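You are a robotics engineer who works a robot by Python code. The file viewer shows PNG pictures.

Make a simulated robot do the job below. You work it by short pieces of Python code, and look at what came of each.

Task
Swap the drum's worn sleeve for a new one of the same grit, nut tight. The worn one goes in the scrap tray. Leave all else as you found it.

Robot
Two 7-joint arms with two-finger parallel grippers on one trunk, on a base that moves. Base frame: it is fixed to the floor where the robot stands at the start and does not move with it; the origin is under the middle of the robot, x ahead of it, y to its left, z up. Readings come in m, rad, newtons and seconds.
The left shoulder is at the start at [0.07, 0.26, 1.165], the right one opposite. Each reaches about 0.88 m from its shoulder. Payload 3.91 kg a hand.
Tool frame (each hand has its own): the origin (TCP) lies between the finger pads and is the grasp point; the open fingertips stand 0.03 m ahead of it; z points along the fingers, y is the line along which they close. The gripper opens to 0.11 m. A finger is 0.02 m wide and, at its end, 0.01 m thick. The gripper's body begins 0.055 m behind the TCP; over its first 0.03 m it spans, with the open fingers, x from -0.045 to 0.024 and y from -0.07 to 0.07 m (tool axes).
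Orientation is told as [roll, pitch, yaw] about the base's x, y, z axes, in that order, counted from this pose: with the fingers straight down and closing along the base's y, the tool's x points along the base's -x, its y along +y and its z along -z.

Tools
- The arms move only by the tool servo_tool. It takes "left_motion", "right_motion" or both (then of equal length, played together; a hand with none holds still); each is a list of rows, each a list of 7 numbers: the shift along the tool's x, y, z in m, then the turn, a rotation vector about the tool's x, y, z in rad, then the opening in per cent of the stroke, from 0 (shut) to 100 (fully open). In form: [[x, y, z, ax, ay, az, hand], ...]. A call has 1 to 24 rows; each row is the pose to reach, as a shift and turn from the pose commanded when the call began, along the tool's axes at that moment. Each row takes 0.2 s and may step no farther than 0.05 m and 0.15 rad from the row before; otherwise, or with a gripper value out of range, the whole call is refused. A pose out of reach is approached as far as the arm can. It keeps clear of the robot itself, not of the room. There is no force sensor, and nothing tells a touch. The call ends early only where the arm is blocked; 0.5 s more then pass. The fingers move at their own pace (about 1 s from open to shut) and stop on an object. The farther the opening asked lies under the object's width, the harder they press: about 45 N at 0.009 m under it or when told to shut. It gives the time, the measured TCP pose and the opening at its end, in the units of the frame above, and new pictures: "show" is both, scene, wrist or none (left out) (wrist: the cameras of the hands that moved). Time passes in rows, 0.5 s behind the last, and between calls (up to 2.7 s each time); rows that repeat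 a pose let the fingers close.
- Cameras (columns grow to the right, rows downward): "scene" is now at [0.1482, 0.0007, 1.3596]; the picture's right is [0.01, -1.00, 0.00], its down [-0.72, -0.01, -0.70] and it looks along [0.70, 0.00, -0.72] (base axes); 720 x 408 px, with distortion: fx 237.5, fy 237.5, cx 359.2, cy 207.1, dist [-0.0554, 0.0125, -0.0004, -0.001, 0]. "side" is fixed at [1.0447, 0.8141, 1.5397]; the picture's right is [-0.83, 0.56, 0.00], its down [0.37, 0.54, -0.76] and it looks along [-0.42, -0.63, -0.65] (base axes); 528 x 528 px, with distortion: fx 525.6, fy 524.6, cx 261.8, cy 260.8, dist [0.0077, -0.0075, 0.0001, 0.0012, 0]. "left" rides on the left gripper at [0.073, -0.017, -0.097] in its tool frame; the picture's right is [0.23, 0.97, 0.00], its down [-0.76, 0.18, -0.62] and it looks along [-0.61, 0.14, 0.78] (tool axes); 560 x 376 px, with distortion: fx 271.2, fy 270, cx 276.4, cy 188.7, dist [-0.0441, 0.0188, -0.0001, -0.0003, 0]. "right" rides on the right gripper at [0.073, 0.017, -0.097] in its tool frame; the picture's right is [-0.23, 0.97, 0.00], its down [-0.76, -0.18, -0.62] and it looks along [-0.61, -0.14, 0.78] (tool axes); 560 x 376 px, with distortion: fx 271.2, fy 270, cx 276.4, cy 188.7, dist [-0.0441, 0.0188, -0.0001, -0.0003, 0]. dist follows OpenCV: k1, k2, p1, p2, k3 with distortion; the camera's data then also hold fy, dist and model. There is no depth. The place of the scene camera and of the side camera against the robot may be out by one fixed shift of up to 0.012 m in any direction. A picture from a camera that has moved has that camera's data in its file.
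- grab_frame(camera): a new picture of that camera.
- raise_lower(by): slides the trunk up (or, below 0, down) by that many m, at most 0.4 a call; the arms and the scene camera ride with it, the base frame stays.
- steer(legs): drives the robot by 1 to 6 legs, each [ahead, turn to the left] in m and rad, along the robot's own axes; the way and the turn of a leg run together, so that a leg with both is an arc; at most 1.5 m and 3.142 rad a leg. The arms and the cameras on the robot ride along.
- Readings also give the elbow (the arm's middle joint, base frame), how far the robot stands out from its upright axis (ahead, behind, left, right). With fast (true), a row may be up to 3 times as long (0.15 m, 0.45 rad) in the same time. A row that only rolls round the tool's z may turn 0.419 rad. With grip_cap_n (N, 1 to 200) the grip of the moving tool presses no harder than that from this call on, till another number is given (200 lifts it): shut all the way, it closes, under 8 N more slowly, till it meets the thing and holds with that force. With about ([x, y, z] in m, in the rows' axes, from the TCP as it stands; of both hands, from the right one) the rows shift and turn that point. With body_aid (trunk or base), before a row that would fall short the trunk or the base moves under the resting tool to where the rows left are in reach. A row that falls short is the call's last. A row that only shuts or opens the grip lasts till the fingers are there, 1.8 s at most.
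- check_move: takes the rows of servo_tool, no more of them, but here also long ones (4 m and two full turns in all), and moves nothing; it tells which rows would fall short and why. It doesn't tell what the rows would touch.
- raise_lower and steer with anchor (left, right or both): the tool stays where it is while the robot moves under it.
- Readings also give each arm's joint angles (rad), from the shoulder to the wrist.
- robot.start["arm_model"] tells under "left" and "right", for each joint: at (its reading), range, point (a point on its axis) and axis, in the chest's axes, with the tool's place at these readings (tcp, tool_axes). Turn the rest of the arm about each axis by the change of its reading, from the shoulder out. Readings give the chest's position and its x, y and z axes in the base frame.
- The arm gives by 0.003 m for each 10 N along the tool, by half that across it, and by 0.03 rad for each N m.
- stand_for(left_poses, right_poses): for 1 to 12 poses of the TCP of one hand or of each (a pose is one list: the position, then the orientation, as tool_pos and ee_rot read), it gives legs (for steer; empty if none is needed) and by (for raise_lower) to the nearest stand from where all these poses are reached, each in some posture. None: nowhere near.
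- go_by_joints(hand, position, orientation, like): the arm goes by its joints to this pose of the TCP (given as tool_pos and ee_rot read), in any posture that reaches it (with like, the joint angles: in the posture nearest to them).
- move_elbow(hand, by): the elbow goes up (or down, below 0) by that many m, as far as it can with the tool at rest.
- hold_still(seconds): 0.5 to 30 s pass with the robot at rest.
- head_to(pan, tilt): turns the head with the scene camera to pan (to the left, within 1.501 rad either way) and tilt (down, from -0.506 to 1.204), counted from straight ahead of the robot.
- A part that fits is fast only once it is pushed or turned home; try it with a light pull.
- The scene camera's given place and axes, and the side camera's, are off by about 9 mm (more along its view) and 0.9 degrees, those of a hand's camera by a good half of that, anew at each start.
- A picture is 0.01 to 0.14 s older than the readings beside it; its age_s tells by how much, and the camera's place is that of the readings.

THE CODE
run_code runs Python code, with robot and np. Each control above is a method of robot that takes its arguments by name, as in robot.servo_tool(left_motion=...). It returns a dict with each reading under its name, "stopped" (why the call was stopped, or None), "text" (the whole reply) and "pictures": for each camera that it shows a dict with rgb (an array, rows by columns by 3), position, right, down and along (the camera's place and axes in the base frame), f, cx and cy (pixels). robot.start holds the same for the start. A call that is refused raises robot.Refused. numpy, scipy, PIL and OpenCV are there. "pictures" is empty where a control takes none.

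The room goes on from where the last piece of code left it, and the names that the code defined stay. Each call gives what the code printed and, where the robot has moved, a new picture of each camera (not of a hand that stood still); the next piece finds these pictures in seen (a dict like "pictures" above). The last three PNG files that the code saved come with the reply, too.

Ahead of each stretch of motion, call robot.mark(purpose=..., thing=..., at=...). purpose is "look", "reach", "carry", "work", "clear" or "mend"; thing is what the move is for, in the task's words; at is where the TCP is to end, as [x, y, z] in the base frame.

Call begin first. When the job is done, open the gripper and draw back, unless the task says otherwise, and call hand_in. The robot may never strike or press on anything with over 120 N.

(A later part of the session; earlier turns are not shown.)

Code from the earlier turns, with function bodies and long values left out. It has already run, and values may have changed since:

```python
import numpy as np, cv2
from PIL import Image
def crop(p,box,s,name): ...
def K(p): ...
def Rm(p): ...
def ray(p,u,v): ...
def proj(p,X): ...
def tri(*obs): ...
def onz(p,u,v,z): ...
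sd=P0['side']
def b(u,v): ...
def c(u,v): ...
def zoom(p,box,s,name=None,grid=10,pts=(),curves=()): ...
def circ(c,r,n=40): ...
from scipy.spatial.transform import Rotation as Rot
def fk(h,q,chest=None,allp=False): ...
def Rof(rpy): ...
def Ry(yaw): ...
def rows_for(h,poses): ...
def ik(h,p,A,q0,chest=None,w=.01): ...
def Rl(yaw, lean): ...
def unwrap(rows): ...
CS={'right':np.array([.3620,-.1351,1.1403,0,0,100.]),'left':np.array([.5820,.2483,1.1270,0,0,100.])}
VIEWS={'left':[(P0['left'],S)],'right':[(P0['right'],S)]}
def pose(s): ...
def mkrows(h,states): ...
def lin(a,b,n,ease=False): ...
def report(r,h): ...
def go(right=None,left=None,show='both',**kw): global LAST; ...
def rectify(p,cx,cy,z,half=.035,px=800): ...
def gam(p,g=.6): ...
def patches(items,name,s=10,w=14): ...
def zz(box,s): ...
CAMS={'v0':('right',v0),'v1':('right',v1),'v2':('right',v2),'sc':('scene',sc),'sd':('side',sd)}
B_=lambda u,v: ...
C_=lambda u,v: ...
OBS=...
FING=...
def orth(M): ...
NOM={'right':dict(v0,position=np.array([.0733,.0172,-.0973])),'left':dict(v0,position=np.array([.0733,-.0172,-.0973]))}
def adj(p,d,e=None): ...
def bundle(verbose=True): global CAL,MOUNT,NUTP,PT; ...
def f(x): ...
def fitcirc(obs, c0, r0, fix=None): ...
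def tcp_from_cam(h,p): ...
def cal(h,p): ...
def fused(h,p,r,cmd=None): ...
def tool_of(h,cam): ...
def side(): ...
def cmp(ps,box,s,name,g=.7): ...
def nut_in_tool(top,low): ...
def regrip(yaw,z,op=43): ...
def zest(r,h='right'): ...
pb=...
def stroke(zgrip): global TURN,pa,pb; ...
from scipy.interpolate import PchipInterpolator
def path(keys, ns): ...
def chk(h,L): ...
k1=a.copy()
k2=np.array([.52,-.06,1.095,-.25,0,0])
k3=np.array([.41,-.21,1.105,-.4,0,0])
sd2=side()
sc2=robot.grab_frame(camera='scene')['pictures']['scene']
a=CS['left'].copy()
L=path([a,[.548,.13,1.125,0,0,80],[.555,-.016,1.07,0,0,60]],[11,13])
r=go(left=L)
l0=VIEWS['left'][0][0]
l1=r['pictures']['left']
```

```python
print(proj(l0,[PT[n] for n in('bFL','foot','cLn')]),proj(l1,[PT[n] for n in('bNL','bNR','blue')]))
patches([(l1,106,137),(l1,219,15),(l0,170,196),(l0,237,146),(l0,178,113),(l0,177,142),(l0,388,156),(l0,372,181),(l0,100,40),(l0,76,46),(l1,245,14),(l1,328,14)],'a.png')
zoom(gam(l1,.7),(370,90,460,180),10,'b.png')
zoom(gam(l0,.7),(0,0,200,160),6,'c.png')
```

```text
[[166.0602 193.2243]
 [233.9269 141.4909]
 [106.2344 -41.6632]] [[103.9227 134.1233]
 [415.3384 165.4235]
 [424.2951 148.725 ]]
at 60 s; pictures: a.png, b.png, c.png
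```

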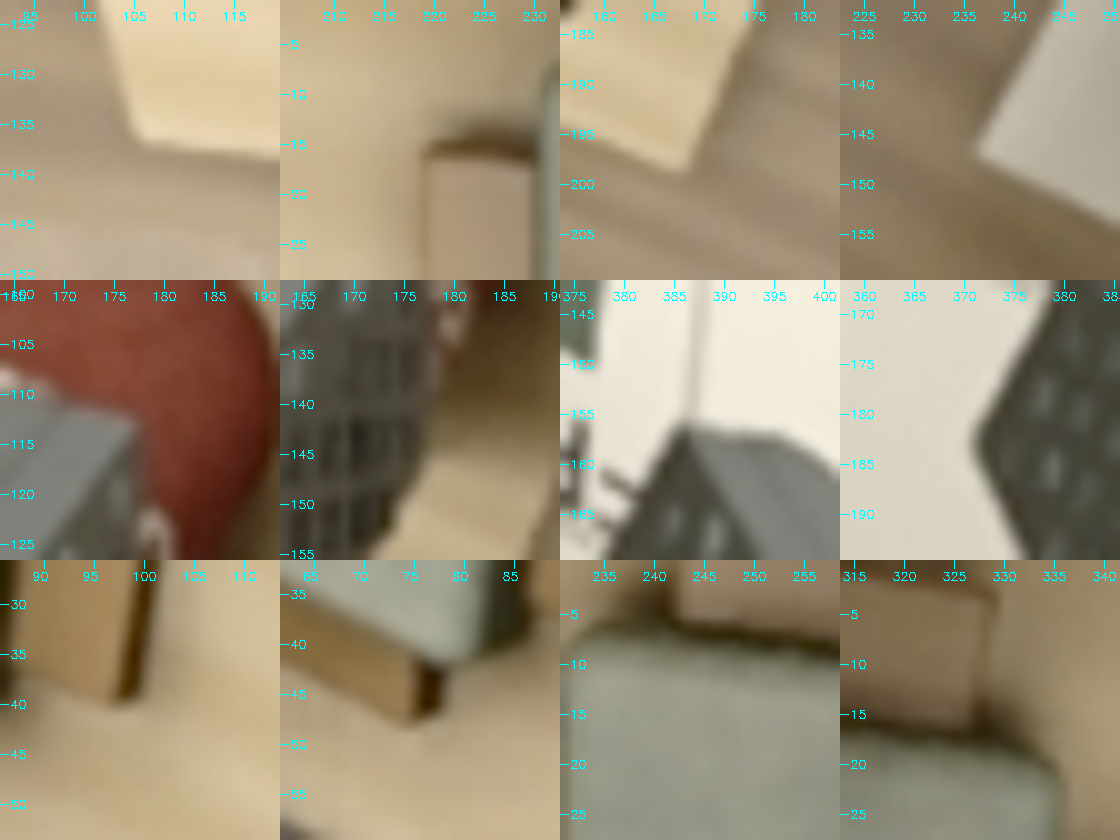

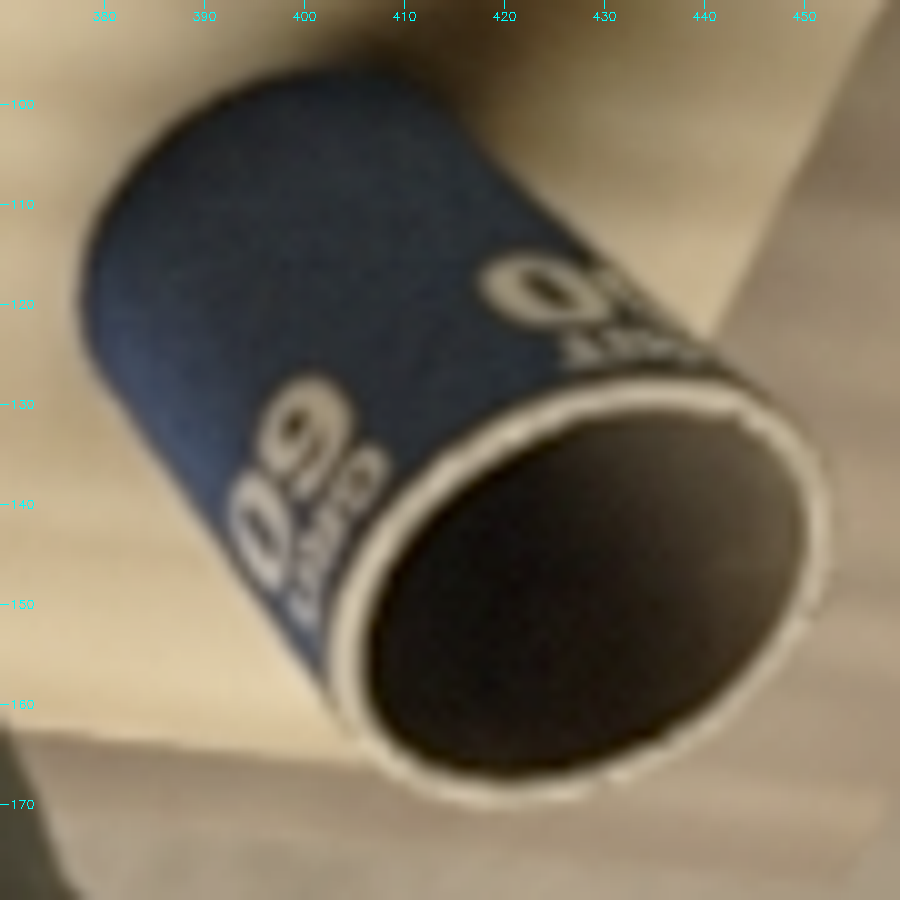

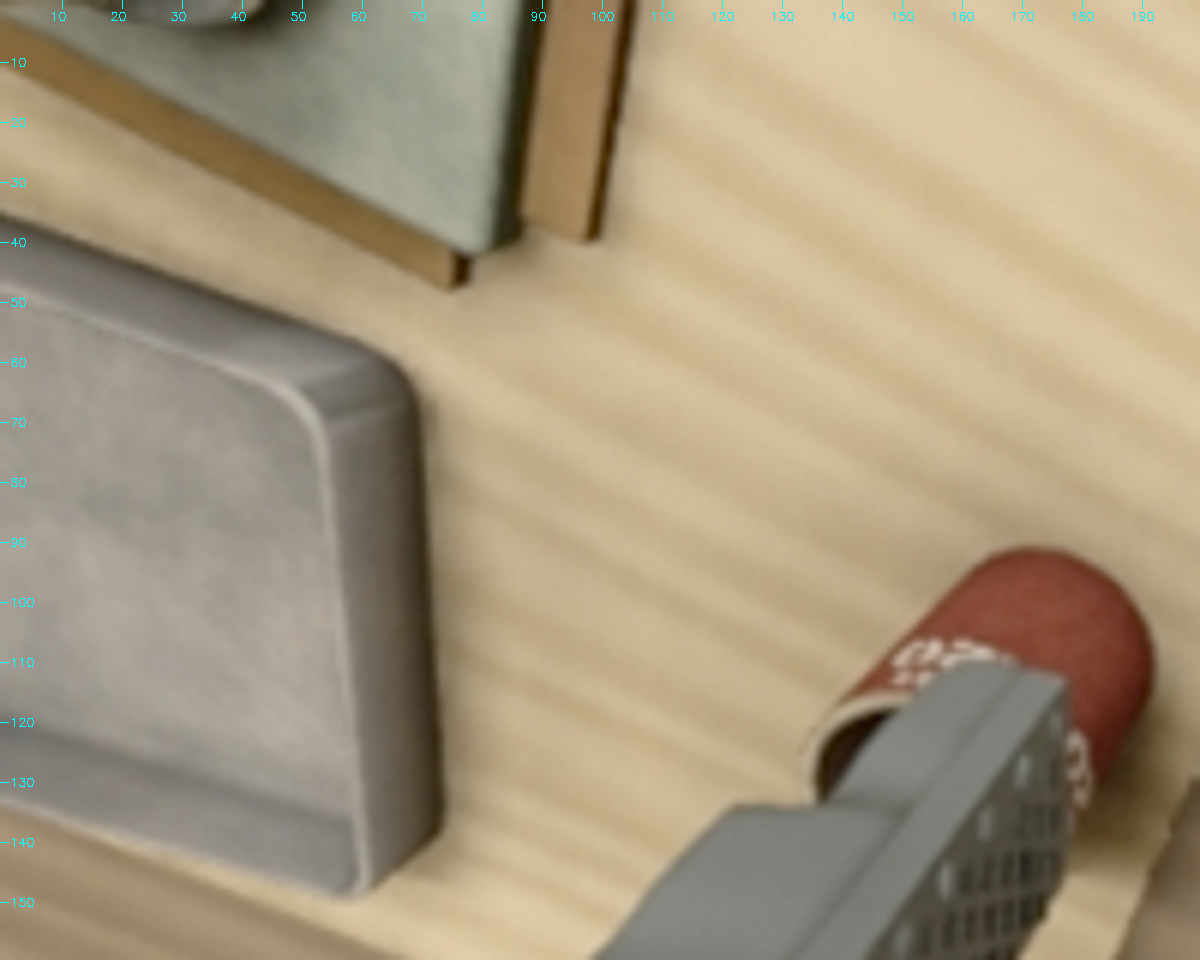

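```python
zl=zz((190,20),6)
CAMS['l0']=('left',fused('left',*VIEWS['left'][0]));CAMS['l1']=('left',fused('left',*VIEWS['left'][1]))
for n,uv in dict(cLn=zl(177,469),cRn=zl(831,537),cRf=zl(934,77),cNl=zl(290,591),bNL=(105.2,136.7),blue=(427.6,148.8),stud=zl(550,629)).items():OBS[n]['l1']=uv
OBS['cLf']=dict(l1=(218.9,16.2),l0=(97.3,40.2),sc=(349.3,211.5))
OBS['bFL']['l0']=(168.1,199);OBS['foot']['l0']=(236,147)
FING['left']=[(.0661,-1,1,*zl(191,613)),(.0661,1,1,*zl(955,771)),(.0661,1,-1,*zl(876,940)),(.1101,-1,1,177.6,112.8),(.1101,-1,-1,177.3,144.8),(.1101,1,1,385.7,156.1),(.1101,1,-1,370.7,182.7)]
bundle()
TC={h:adj(NOM[h],MOUNT[h]) for h in MOUNT if h in NOM}
T,A=tool_of('left',CAL['l1']);print('left tcp',T,Rot.from_matrix(A@pose(CS['left'])[1].T).as_rotvec())
wl=[zl(*q) for q in[(319,550),(345,460),(420,375),(545,336),(650,352),(745,445),(776,550),(745,665),(660,745),(545,772),(430,742),(345,655)]]
print('washer top',fitcirc([(CAL['l1'],wl)],[*NUTP[:2],.997],.025,{3:.0255}))
print('washer top',fitcirc([(CAL['l1'],wl)],[*NUTP[:2],.997],.025,{0:NUTP[0],1:NUTP[1]}))
hl=[zl(*q) for q in[(497,572),(508,540),(548,522),(588,540),(599,572)]]
print('hole',fitcirc([(CAL['l1'],hl)],[*NUTP[:2],.997],.005,{2:.997}))
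```

```text
bNL sd [ 0.7602 -0.332 ]
cNr v0 [0.7369 0.0863]
cRn l1 [-0.8579  0.1907]
red sc [0.1389 0.7873]
right 0.1099 1 1 [-0.0755 -0.3202]
right 0.1099 1 -1 [-0.1372 -0.6257]
right 0.1099 -1 1 [ 0.3271 -0.0062]
right 0.1099 -1 -1 [-0.1351  0.1971]
right 0.0882 1 1 [ 0.5684 -0.1347]
right 0.0882 -1 1 [-0.0789 -0.2658]
right 0.0882 -1 -1 [ 0.0284 -0.1456]
right 0.0575 1 1 [ 0.0995 -0.0893]
right 0.0575 -1 1 [ 0.5391 -0.2656]
right 0.0575 -1 -1 [-0.0095  0.0004]
right 0.0468 1 1 [-0.1127  1.1141]
right 0.0468 -1 1 [-0.5951  0.2924]
right 0.0468 -1 -1 [0.0612 0.6966]
left 0.0661 -1 1 [ 0.7297 -0.0302]
left 0.0661 1 1 [-0.6704 -0.0795]
left 0.0661 1 -1 [ 0.1909 -0.333 ]
left 0.1101 -1 1 [-0.194  -0.1842]
left 0.1101 -1 -1 [-0.2394  0.7007]
left 0.1101 1 1 [-0.1353 -0.0798]
left 0.1101 1 -1 [0.2835 0.0599]
cost 49.01776131799093 293
{'left': array([-0.0033,  0.0022,  0.0017, -0.0172,  0.0013, -0.0044]), 'right': array([ 0.0011,  0.0013, -0.0053, -0.0107, -0.0036,  0.0062]), 'scene': array([-0.0002,  0.0035,  0.0022, -0.0038, -0.0007,  0.0023]), 'side': array([-0.0033,  0.0034, -0.0015,  0.0067,  0.0073,  0.0078])}
{'v0': array([0.0795, 0.0233, 0.1206, 0.0802, 0.0594, 0.0591]), 'v1': array([ 0.4048,  0.2548, -0.1333,  0.0017,  0.3695, -0.0151]), 'v2': array([ 0.2792, -0.158 ,  0.4168, -0.0543,  0.2091,  0.2647]), 'v3': array([-0.1789, -0.3   , -0.5017,  0.0967, -0.211 , -0.1029]), 'l0': array([-0.2939,  0.0535, -0.093 , -0.0715, -0.3384,  0.0709]), 'l1': array([-0.2974,  0.1172,  0.2014,  0.0452, -0.1056,  0.142 ])}
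{'bNL': array([0.513 , 0.217 , 0.8572]), 'bNR': array([ 0.3889, -0.1827,  0.8575]), 'bFL': array([0.8548, 0.1101, 0.8573]), 'bFR': array([ 0.7297, -0.2886,  0.8572]), 'stud': array([ 0.5551, -0.0157,  1.0096]), 'cNl': array([0.5081, 0.0417, 0.8641]), 'cNr': array([ 0.4836, -0.0351,  0.864 ]), 'cRn': array([ 0.4985, -0.0631,  0.864 ]), 'cRf': array([ 0.5754, -0.0868,  0.8642]), 'cLn': array([0.5352, 0.056 , 0.8641]), 'blue': array([ 0.4729, -0.1472,  0.941 ]), 'yel': array([ 0.6813, -0.2119,  0.9412]), 'red': array([0.6789, 0.1216, 0.9414]), 'foot': array([0.7264, 0.2142, 0.8529]), 'cLf': array([0.6118, 0.0321, 0.8645])}
nut [ 0.5549 -0.0157  1.0124  0.0185  0.0174] finger [0.0094 0.03   0.0005]
sd [0.0004 0.0003 0.0009 0.0001 0.0052 0.0001 0.0005 0.0002]
left tcp [ 0.5547 -0.0157  1.0719] [-0.0038  0.0029 -0.0025]
washer top (array([ 0.5557, -0.0159,  0.9957,  0.0255]), array([ 0.07, -0.18, -0.  , -0.01,  0.47, -0.31, -0.21,  0.04,  0.19,
       -0.01,  0.01, -0.07]))
washer top (array([ 0.5549, -0.0157,  0.9938,  0.0258]), array([-0.01, -0.25, -0.04,  0.  ,  0.52, -0.24, -0.12,  0.11,  0.23,
       -0.02, -0.04, -0.15]))
hole (array([ 0.5564, -0.0159,  0.997 ,  0.0057]), array([-0.02,  0.03, -0.02, -0.01,  0.01]))
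at 60 s; pictures: none, as the robot has not moved
```

```python
D=NUTP[:2].copy()
def calfix(name,p): return adj(p,MOUNT[name])
cs=[circ([*D,.9955],.0255),circ([*D,.988],.0255),circ([*D,1.0096],.0045,12)]
ims=[zoom(gam(sd2,.8),(220,135,260,175),16,curves=[proj(CAL['sd'],x) for x in cs]),zoom(gam(sd2,.8),(220,135,260,175),16)]
Image.fromarray(np.hstack(ims)).save('a.png')
zoom(gam(sd2,.55),(228,48,268,88),16,'b.png')
cs=[circ([*D,.9955],.0255),circ([*D,.988],.0255),circ([*D,.904],.0236)]
zoom(gam(l1,.8),(235,35,325,155),9,'c.png',curves=[proj(CAL['l1'],x) for x in cs])
```

```text
at 60 s; pictures: a.png, b.png, c.png
```

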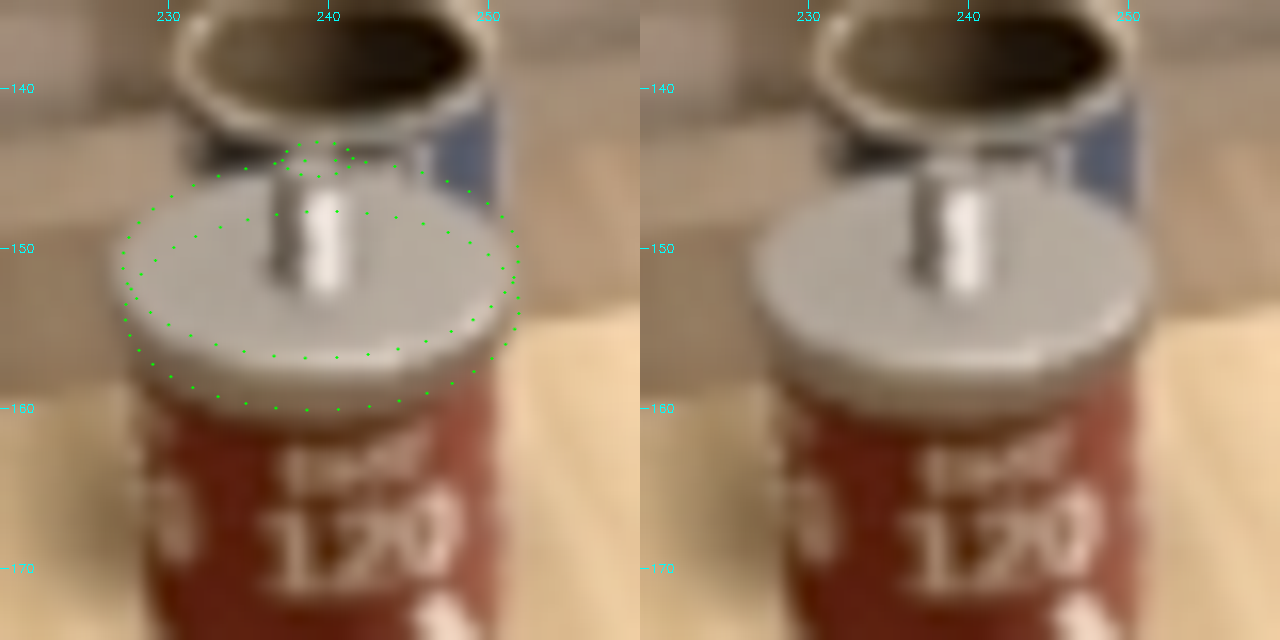

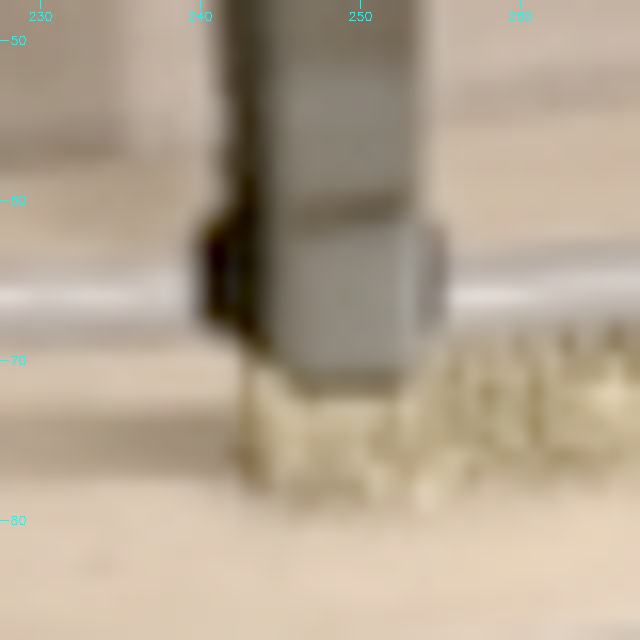

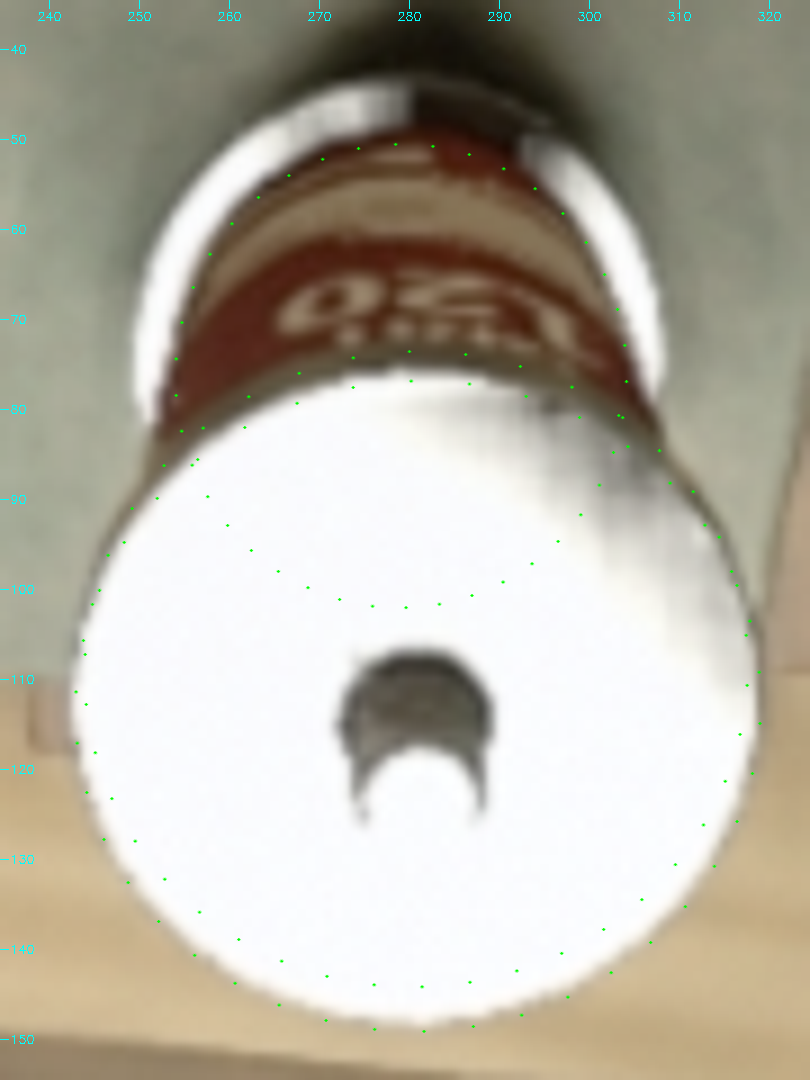

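```python
robot.mark(purpose='reach',thing='washer',at=[.5552,-.016,1.018])
a=CS['left'].copy();e=np.array([.5553,-.016,1.0178,-3.55,0,55])
r=go(left=lin(a,e,5,True));l2=r['pictures']['left'];print(zest(r,'left'))
zoom(gam(l2,.7),(205,60,365,200),7,'a.png')
zoom(gam(side(),.8),(215,120,265,175),14,'b.png')
```

```text
left t 61.9 stopped None cmd [ 0.5553 -0.016   1.0178 -3.55    0.     55.    ] 
  pos [ 0.5556 -0.0163  1.0191] err mm [ 0.3 -0.3  1.3] rot err [-0.0025  0.0043 -0.0022] gap 0.0608 
  q [2.164, -0.182, -2.253, 1.346, -0.892, 0.738, -0.398] chest [-0.0, -0.0002, 1.1643]
[ 0.5556 -0.0163  1.019 ]
at 62 s; pictures: scene, left, side, a.png, b.png
```

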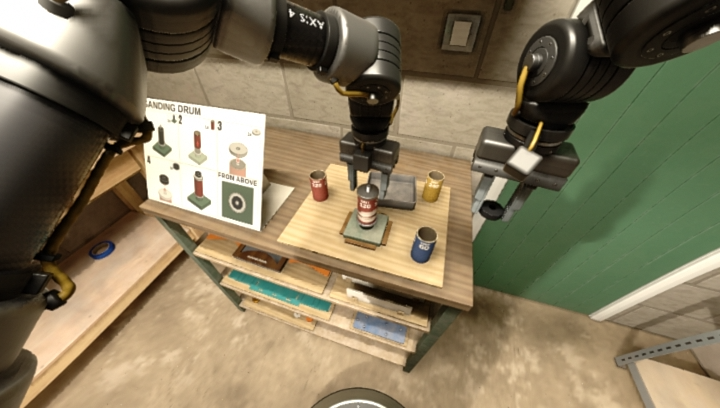

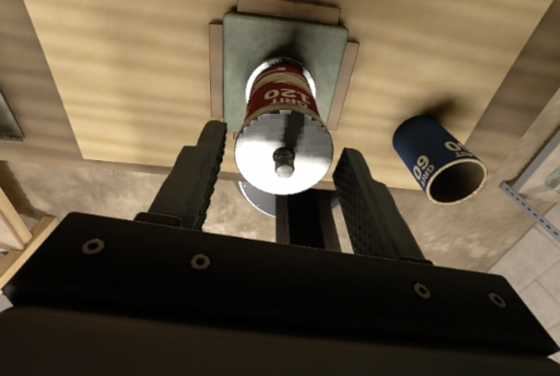

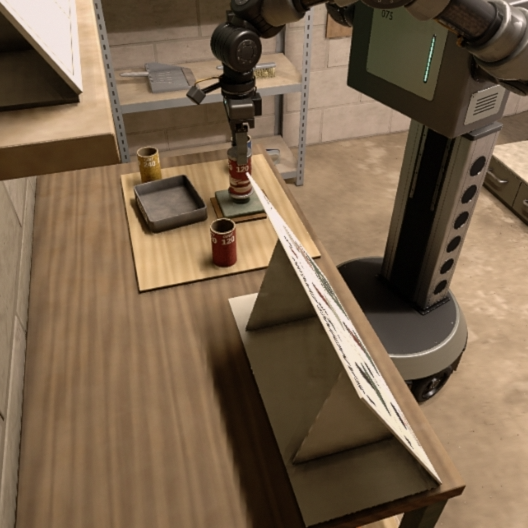

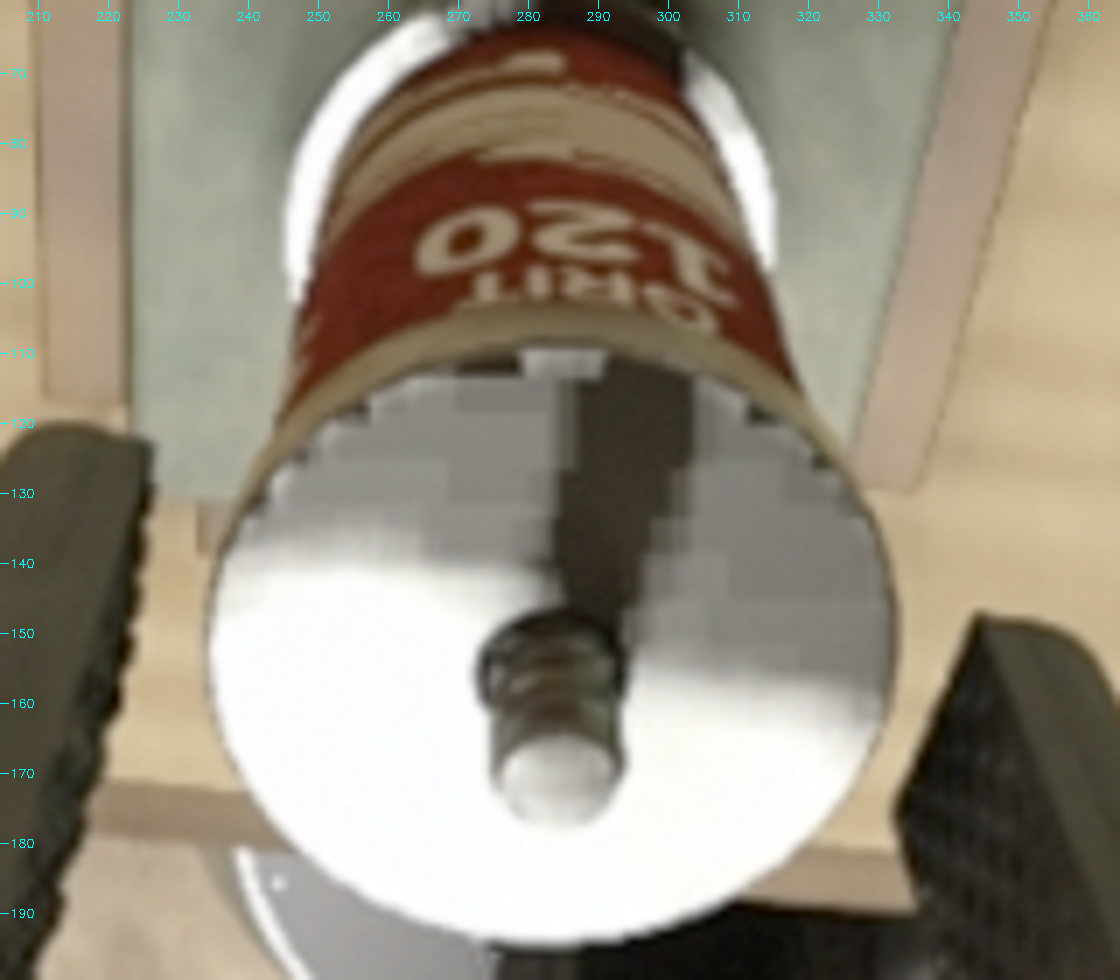

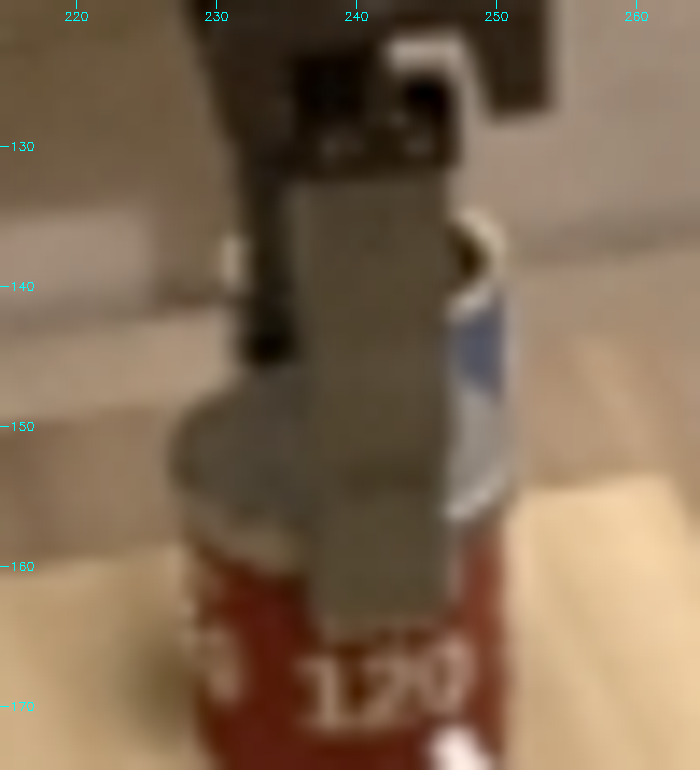

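```python
z7=zz((205,60),7)
wt=[z7(*q) for q in[(211,650),(235,535),(320,425),(440,362),(560,347),(700,368),(810,450),(872,540),(895,650),(875,760),(790,870),(670,930),(550,945),(420,922),(300,850),(232,755)]]
print('washer top',fitcirc([(TC['left'],wt)],[0,0,.024],.0255,{3:.0255}))
print('washer top free r, x=0',fitcirc([(TC['left'],wt)],[0,0,.024],.0255,{0:0}))
wb=[z7(*q) for q in[(275,432),(340,365),(450,315),(560,300),(680,318),(770,368),(820,420)]]
print('washer bottom',fitcirc([(TC['left'],wb)],[0,0,.03],.0255,{0:0,1:0,3:.0255}))
hl=[z7(*q) for q in[(476,675),(495,630),(550,607),(608,625),(628,670)]]
print('hole',fitcirc([(TC['left'],hl)],[0,0,.024],.005,{2:.024}))
st=[z7(*q) for q in[(495,780),(515,745),(560,733),(605,750),(620,785),(600,815),(555,828),(515,815)]]
print('stud',fitcirc([(TC['left'],st)],[0,0,.009],.005,{2:.009}))
```

```text
washer top (array([-0.0001,  0.0003,  0.0241,  0.0255]), array([-0.18,  0.05,  0.28,  0.27,  0.04,  0.33, -0.42, -0.48, -0.38,
        0.19,  0.57,  0.3 , -0.09, -0.21, -0.2 , -0.15]))
washer top free r, x=0 (array([0.    , 0.0003, 0.0239, 0.0255]), array([-0.17,  0.06,  0.29,  0.28,  0.04,  0.34, -0.41, -0.47, -0.38,
        0.2 ,  0.57,  0.3 , -0.09, -0.21, -0.2 , -0.15]))
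washer bottom (array([0.    , 0.    , 0.0329, 0.0255]), array([-0.11,  0.06, -0.17, -0.13,  0.19,  0.19,  0.07]))
hole (array([0.0004, 0.0001, 0.024 , 0.0056]), array([ 0.02, -0.01, -0.04,  0.08, -0.04]))
stud (array([ 0.0009, -0.    ,  0.009 ,  0.004 ]), array([ 0.17,  0.05, -0.19, -0.04,  0.19,  0.02, -0.16, -0.05]))
at 62 s; pictures: none, as the robot has not moved
```

```python
a=CS['left'].copy();a[5]=0
robot.mark(purpose='reach',thing='washer',at=list(a[:3]))
r=go(left=[a],grip_cap_n=25);l3=r['pictures']['left']
WGRIP=(CS['left'].copy(),l3)
if abs(r['left_finger_gap']-.05)<.003:
    WS=np.array([.555,.13,.8885,-3.55,0,0])
    k1=a.copy();k1[2]=1.047
    k2=np.array([.555,.035,1.06,-3.55,0,0]);k3=np.array([.555,.122,1.0,-3.55,0,0]);k4=WS.copy();k4[2]=.905
    L=path([a,k1,k2,k3,k4,WS],[4,2,3,4,3])
    robot.mark(purpose='carry',thing='washer',at=list(WS[:3]))
    r=go(left=L);l4=r['pictures']['left'];print(zest(r,'left'))
    cmp([l3,l4],(215,85,355,205),5,'a.png')
    zoom(gam(side(),.8),(205,125,275,230),8,'b.png')
```

```text
left t 62.9 stopped None cmd [ 0.5553 -0.016   1.0178 -3.55    0.      0.    ] 
  pos [ 0.5554 -0.0158  1.0188] err mm [0.1 0.2 1. ] rot err [-0.002  -0.0046 -0.0022] gap 0.0512 
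  q [2.166, -0.182, -2.25, 1.351, -0.892, 0.728, -0.394] chest [-0.0001, -0.0002, 1.1644]
left t 66.4 stopped None cmd [ 0.555   0.13    0.8885 -3.55    0.      0.    ] 
  pos [0.556  0.13   0.8906] err mm [1.  0.  2.1] rot err [-0.0012 -0.0028 -0.0022] gap 0.0512 
  q [1.894, 0.183, -2.213, 1.599, -0.981, 0.3, -0.578] chest [-0.0006, -0.0007, 1.1668]
[0.5553 0.1294 0.8904]
at 66 s; pictures: scene, left, side, a.png, b.png
```

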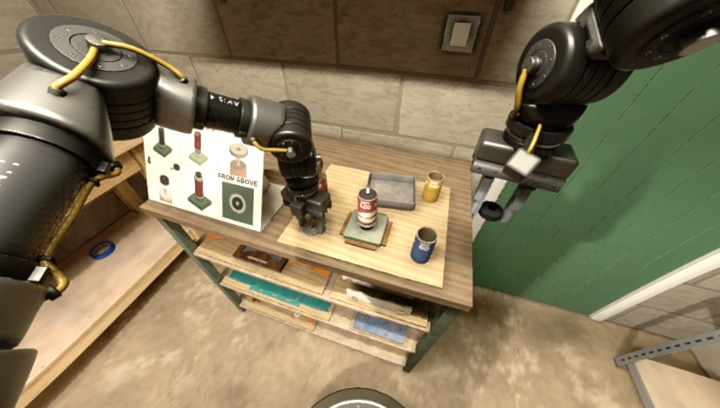

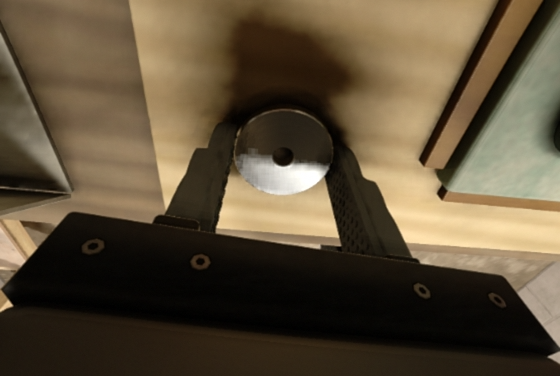

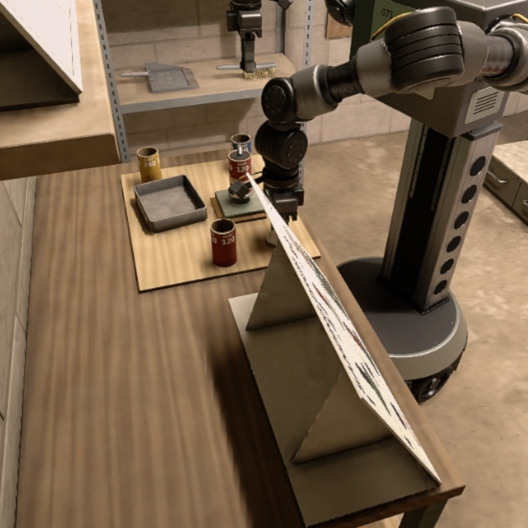

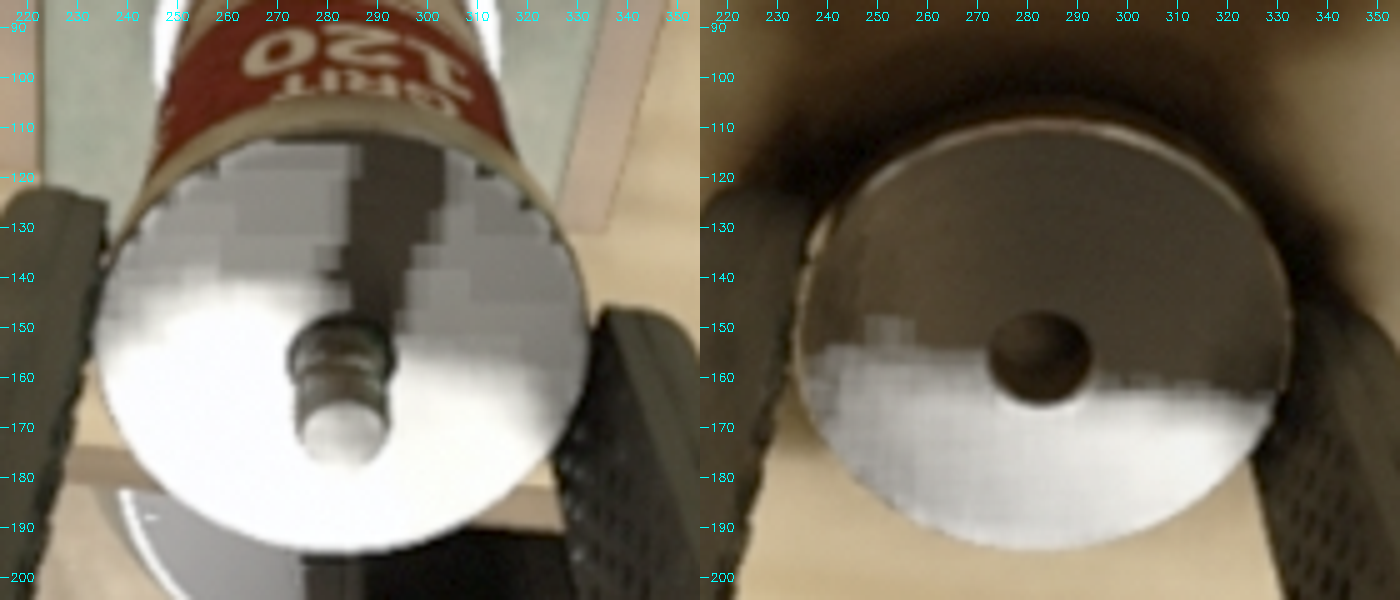

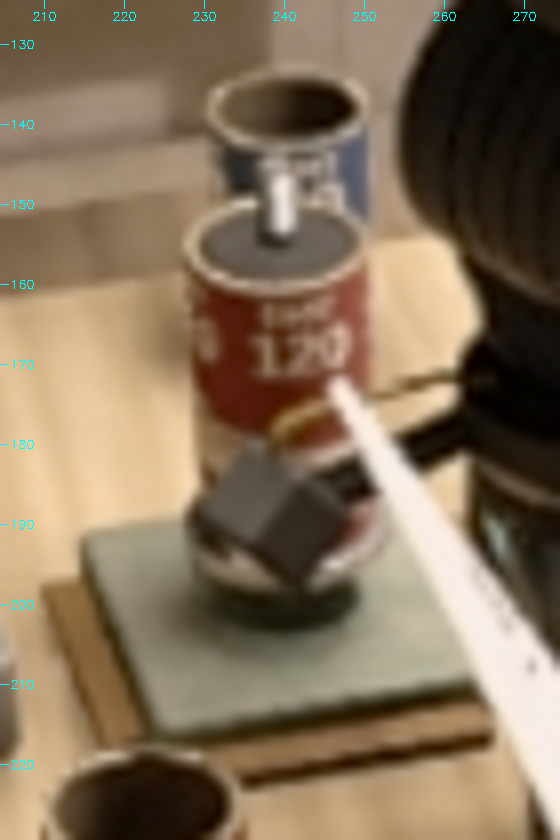

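```python
a=CS['left'].copy();a[5]=58
robot.mark(purpose='clear',thing='washer',at=[.555,.13,.93])
k0=a.copy();k0[2]=.93
r=go(left=[a]+lin(a,k0,3,True)[:],show='wrist');l5=r['pictures']['left']
robot.mark(purpose='reach',thing='worn sleeve',at=[.5553,-.016,.975])
LEAN=.3
k1=np.array([.553,.115,1.02,-3.55,.08,60]);k2=np.array([.552,.05,1.06,-3.55,.2,62]);k3=np.array([.5545,-.012,1.045,-3.55,LEAN,62]);k4=np.array([.5553,-.016,1.005,-3.55,LEAN,62]);k5=np.array([.5553,-.016,.974,-3.55,LEAN,58])
L=path([k0,k1,k2,k3,k4,k5],[3,3,3,3,3]);chk('left',L)
r=go(left=L);l6=r['pictures']['left'];print(zest(r,'left'))
zoom(gam(l5,.6),(205,40,365,200),5,'a.png')
zoom(gam(l6,.7),(205,90,365,250),7,'b.png')
```

```text
left t 67.9 stopped None cmd [ 0.555  0.13   0.93  -3.55   0.    58.   ] 
  pos [0.5552 0.1285 0.9305] err mm [ 0.2 -1.5  0.5] rot err [-0.0012 -0.0028 -0.0022] gap 0.0641 
  q [1.965, 0.195, -2.18, 1.618, -1.025, 0.361, -0.578] chest [-0.0006, -0.0008, 1.1668]
every row is in reach
left t 71.4 stopped None cmd [ 0.5553 -0.016   0.974  -3.55    0.3    58.    ] 
  pos [ 0.5544 -0.0162  0.9757] err mm [-0.9 -0.2  1.7] rot err [-0.0018  0.0008 -0.0008] gap 0.0641 
  q [2.016, -0.017, -2.03, 1.632, -0.983, 0.134, -0.302] chest [0.0001, -0.0002, 1.1649]
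[ 0.5548 -0.0154  0.9757]
at 71 s; pictures: scene, left, side, a.png, b.png
```

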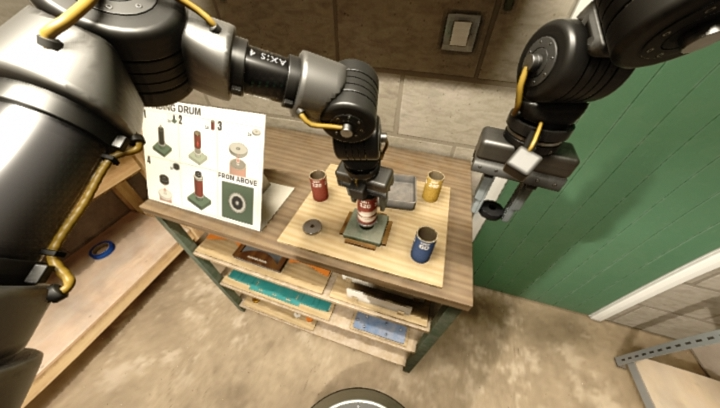

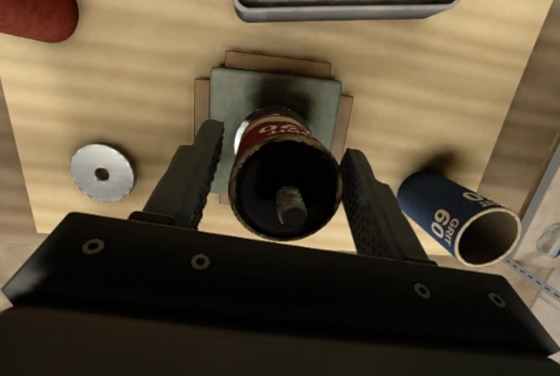

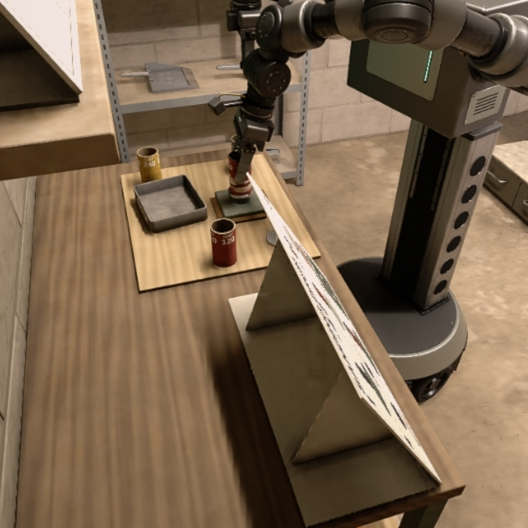

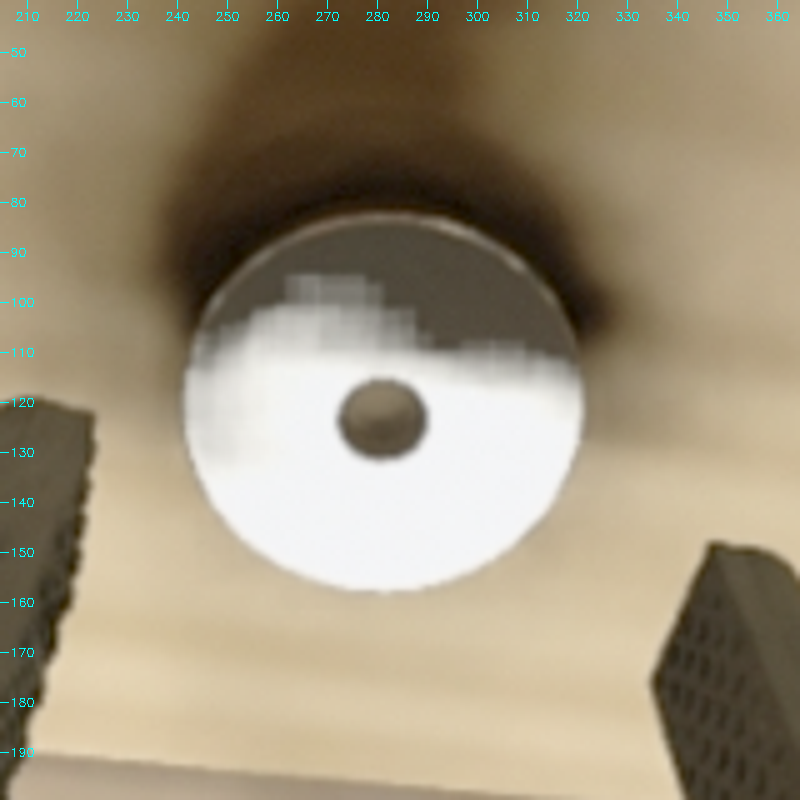

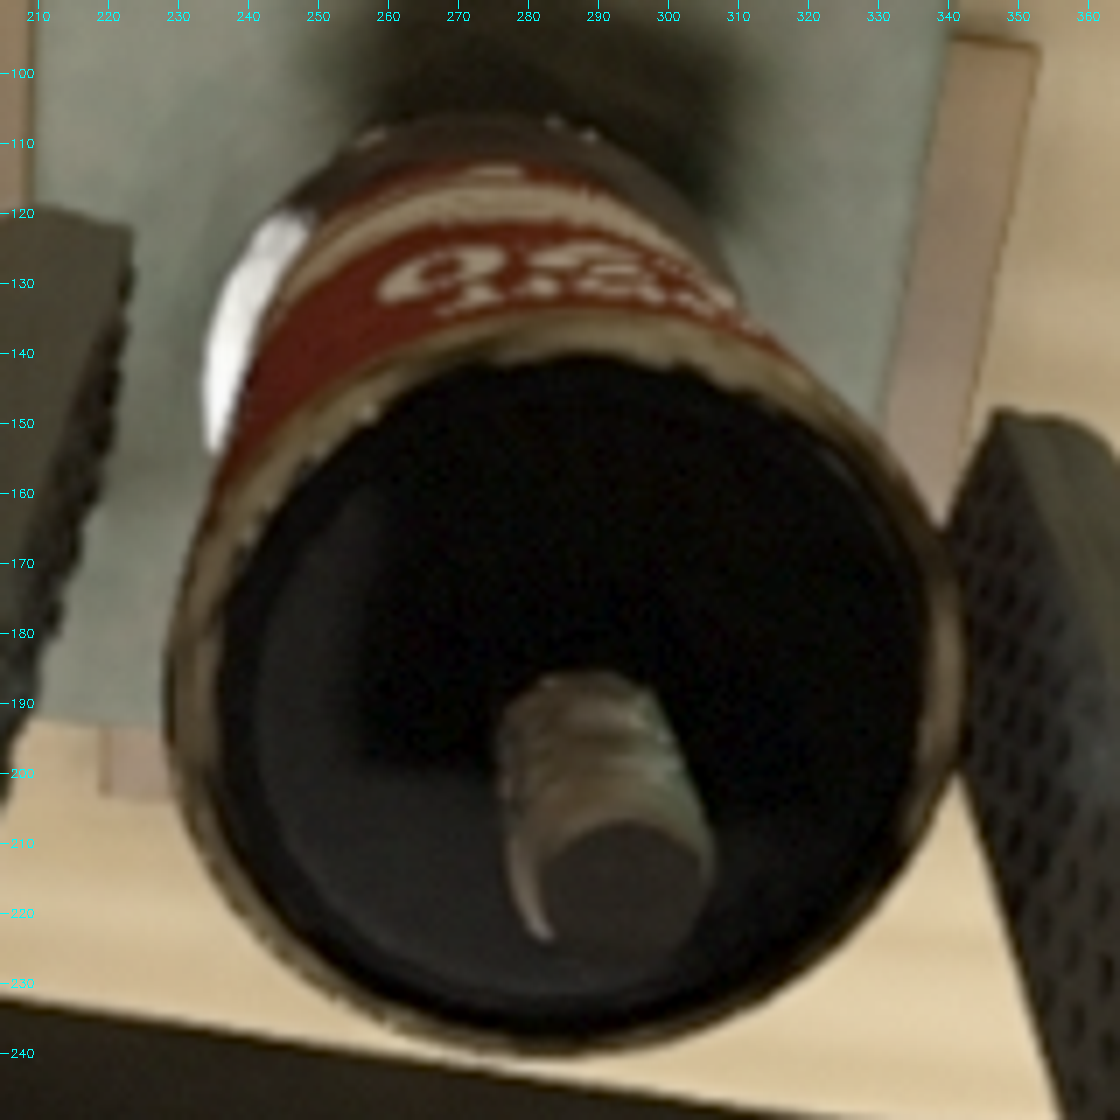

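```python
def levelled(h,lean):
    # camera in a frame at the TCP: x = toward the camera side (horizontal), z down
    Q=Rot.from_rotvec([0,lean,0]).as_matrix();c_=dict(TC[h]);c_['position']=Q@c_['position'];M=Rm(TC[h])@Q.T;c_.update(right=M[0],down=M[1],along=M[2]);return c_
LV=levelled('left',LEAN)
z9=zz((205,90),7)
inn=[z9(*q) for q in[(217,690),(235,570),(310,472),(440,378),(580,352),(720,385),(850,465),(918,580),(928,690),(895,825),(800,950),(680,1020),(550,1041),(410,1012),(300,935),(235,820)]]
print('inner rim',fitcirc([(LV,inn)],[0,0,-.011],.021,{2:-.011}))
print('inner rim',fitcirc([(LV,inn)],[0,0,-.011],.021,{3:.021}))
st=[z9(*q) for q in[(540,895),(565,845),(620,821),(680,840),(705,885),(685,935),(625,965),(565,945)]]
print('stud',fitcirc([(LV,st)],[0,0,-.034],.004,{2:-.034}))
fl=[z9(*q) for q in[(215,445),(205,360),(235,270),(290,200),(375,132),(480,112),(595,138)]]
print('flange',fitcirc([(LV,fl)],[0,0,.074],.0275,{2:.075}))
# tray
l0c=CAL['l0'];zt=zz((0,0),6)
print('tray FL rim',tri((l0c,*zt(366,900)),(CAL['sd'],*C_(208,566)),(CAL['sc'],*B_(603,133))))
print('tray NL rim',tri((l0c,*zt(322,398)),(CAL['sd'],*C_(486,487))))
print(np.array([onz(CAL['sd'],*C_(u,v),.887) for u,v in((208,562),(122,385),(372,325),(483,490))]))
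ra=[(p,r) for p,r in VIEWS['right'] if abs(r['time']-17.5)<.1 or abs(r['time']-51.2)<.1]
zoom(gam(ra[0][0],.7),(420,80,540,180),7,'a.png');zoom(gam(ra[1][0],.7),(400,100,520,200),7,'b.png')
```

```text
inner rim (array([ 0.0002, -0.0001, -0.011 ,  0.0214]), array([-0.56,  0.18, -0.09,  0.37,  0.31, -0.14,  0.17,  0.07, -0.38,
       -0.39, -0.08,  0.27,  0.36,  0.32,  0.06, -0.48]))
inner rim (array([ 0.0009, -0.0005, -0.0127,  0.021 ]), array([-0.55,  0.17, -0.09,  0.36,  0.3 , -0.14,  0.17,  0.06, -0.37,
       -0.39, -0.08,  0.26,  0.35,  0.31,  0.06, -0.48]))
stud (array([ 0.0005, -0.0003, -0.034 ,  0.0038]), array([ 0.08, -0.  , -0.03, -0.05,  0.08, -0.02, -0.  , -0.06]))
flange (array([ 0.0012, -0.0006,  0.075 ,  0.0276]), array([-0.12,  0.36, -0.07, -0.5 ,  0.33,  0.14, -0.13]))
tray FL rim (array([ 0.7641, -0.0291,  0.8894]), [0.0008, 0.0018, 0.0011])
tray NL rim (array([ 0.644 , -0.0081,  0.8926]), [0.0004, 0.0004])
[[ 0.7617 -0.032   0.887 ]
 [ 0.7386 -0.1748  0.887 ]
 [ 0.6218 -0.1583  0.887 ]
 [ 0.6426 -0.0145  0.887 ]]
at 71 s; pictures: a.png, b.png
```

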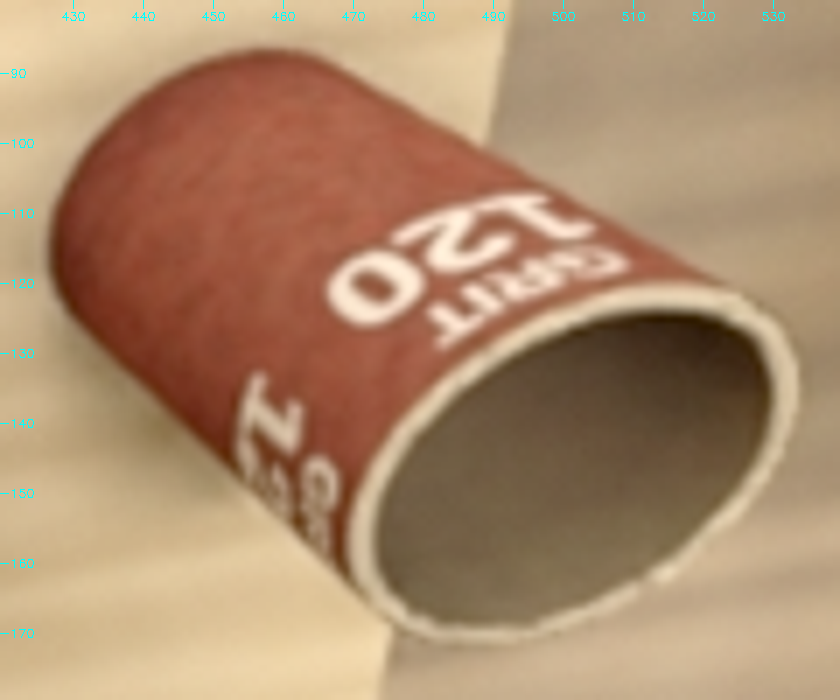

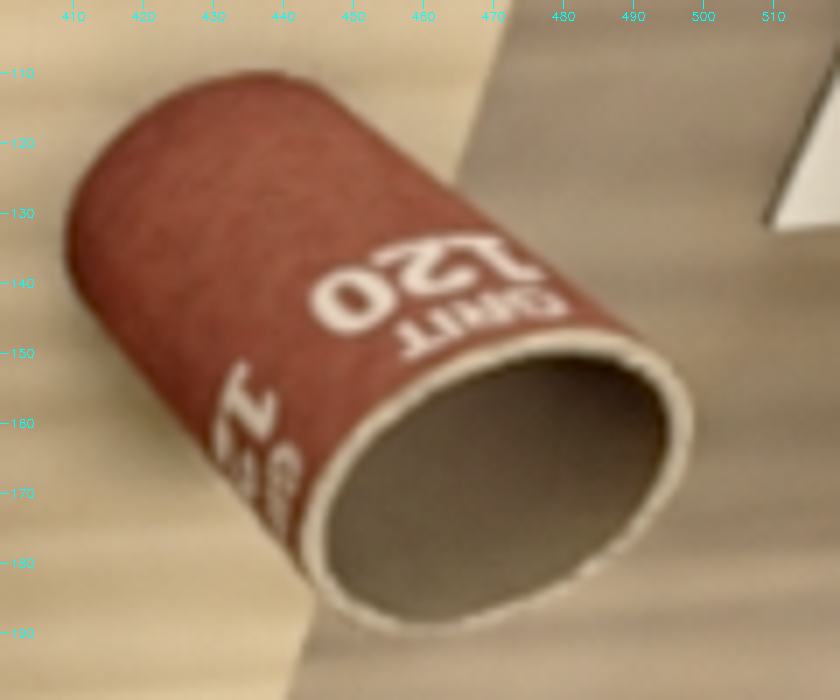

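```python
a=CS['left'].copy();a[5]=0
r=go(left=[a],grip_cap_n=20,show='wrist');l7=r['pictures']['left']
SGRIP=(CS['left'].copy(),l7,zest(r,'left'))
robot.mark(purpose='work',thing='worn sleeve',at=[.5553,-.016,1.10])
e=a.copy();e[2]+=.025
r=go(left=lin(a,e,4));l8=r['pictures']['left'];print(zest(r,'left'))
cmp([l7,l8],(215,75,355,250),5,'a.png')
zoom(gam(side(),.8),(205,125,275,230),8,'b.png')
```

```text
left t 73.1 stopped None cmd [ 0.5553 -0.016   0.974  -3.55    0.3     0.    ] 
  pos [ 0.5548 -0.0162  0.9756] err mm [-0.5 -0.2  1.6] rot err [0.0012 0.0028 0.0008] gap 0.0461 
  q [2.016, -0.017, -2.03, 1.63, -0.983, 0.136, -0.304] chest [0.0001, -0.0002, 1.1649]
left t 74.3 stopped None cmd [ 0.5553 -0.016   0.999  -3.55    0.3     0.    ] 
  pos [ 0.5548 -0.0153  1.0001] err mm [-0.5  0.7  1.1] rot err [ 0.0012  0.0028 -0.0012] gap 0.0459 
  q [2.058, -0.01, -2.005, 1.621, -1.007, 0.185, -0.312] chest [-0.0004, -0.0002, 1.1649]
[ 0.5555 -0.0154  1.0009]
at 74 s; pictures: scene, left, side, a.png, b.png
```

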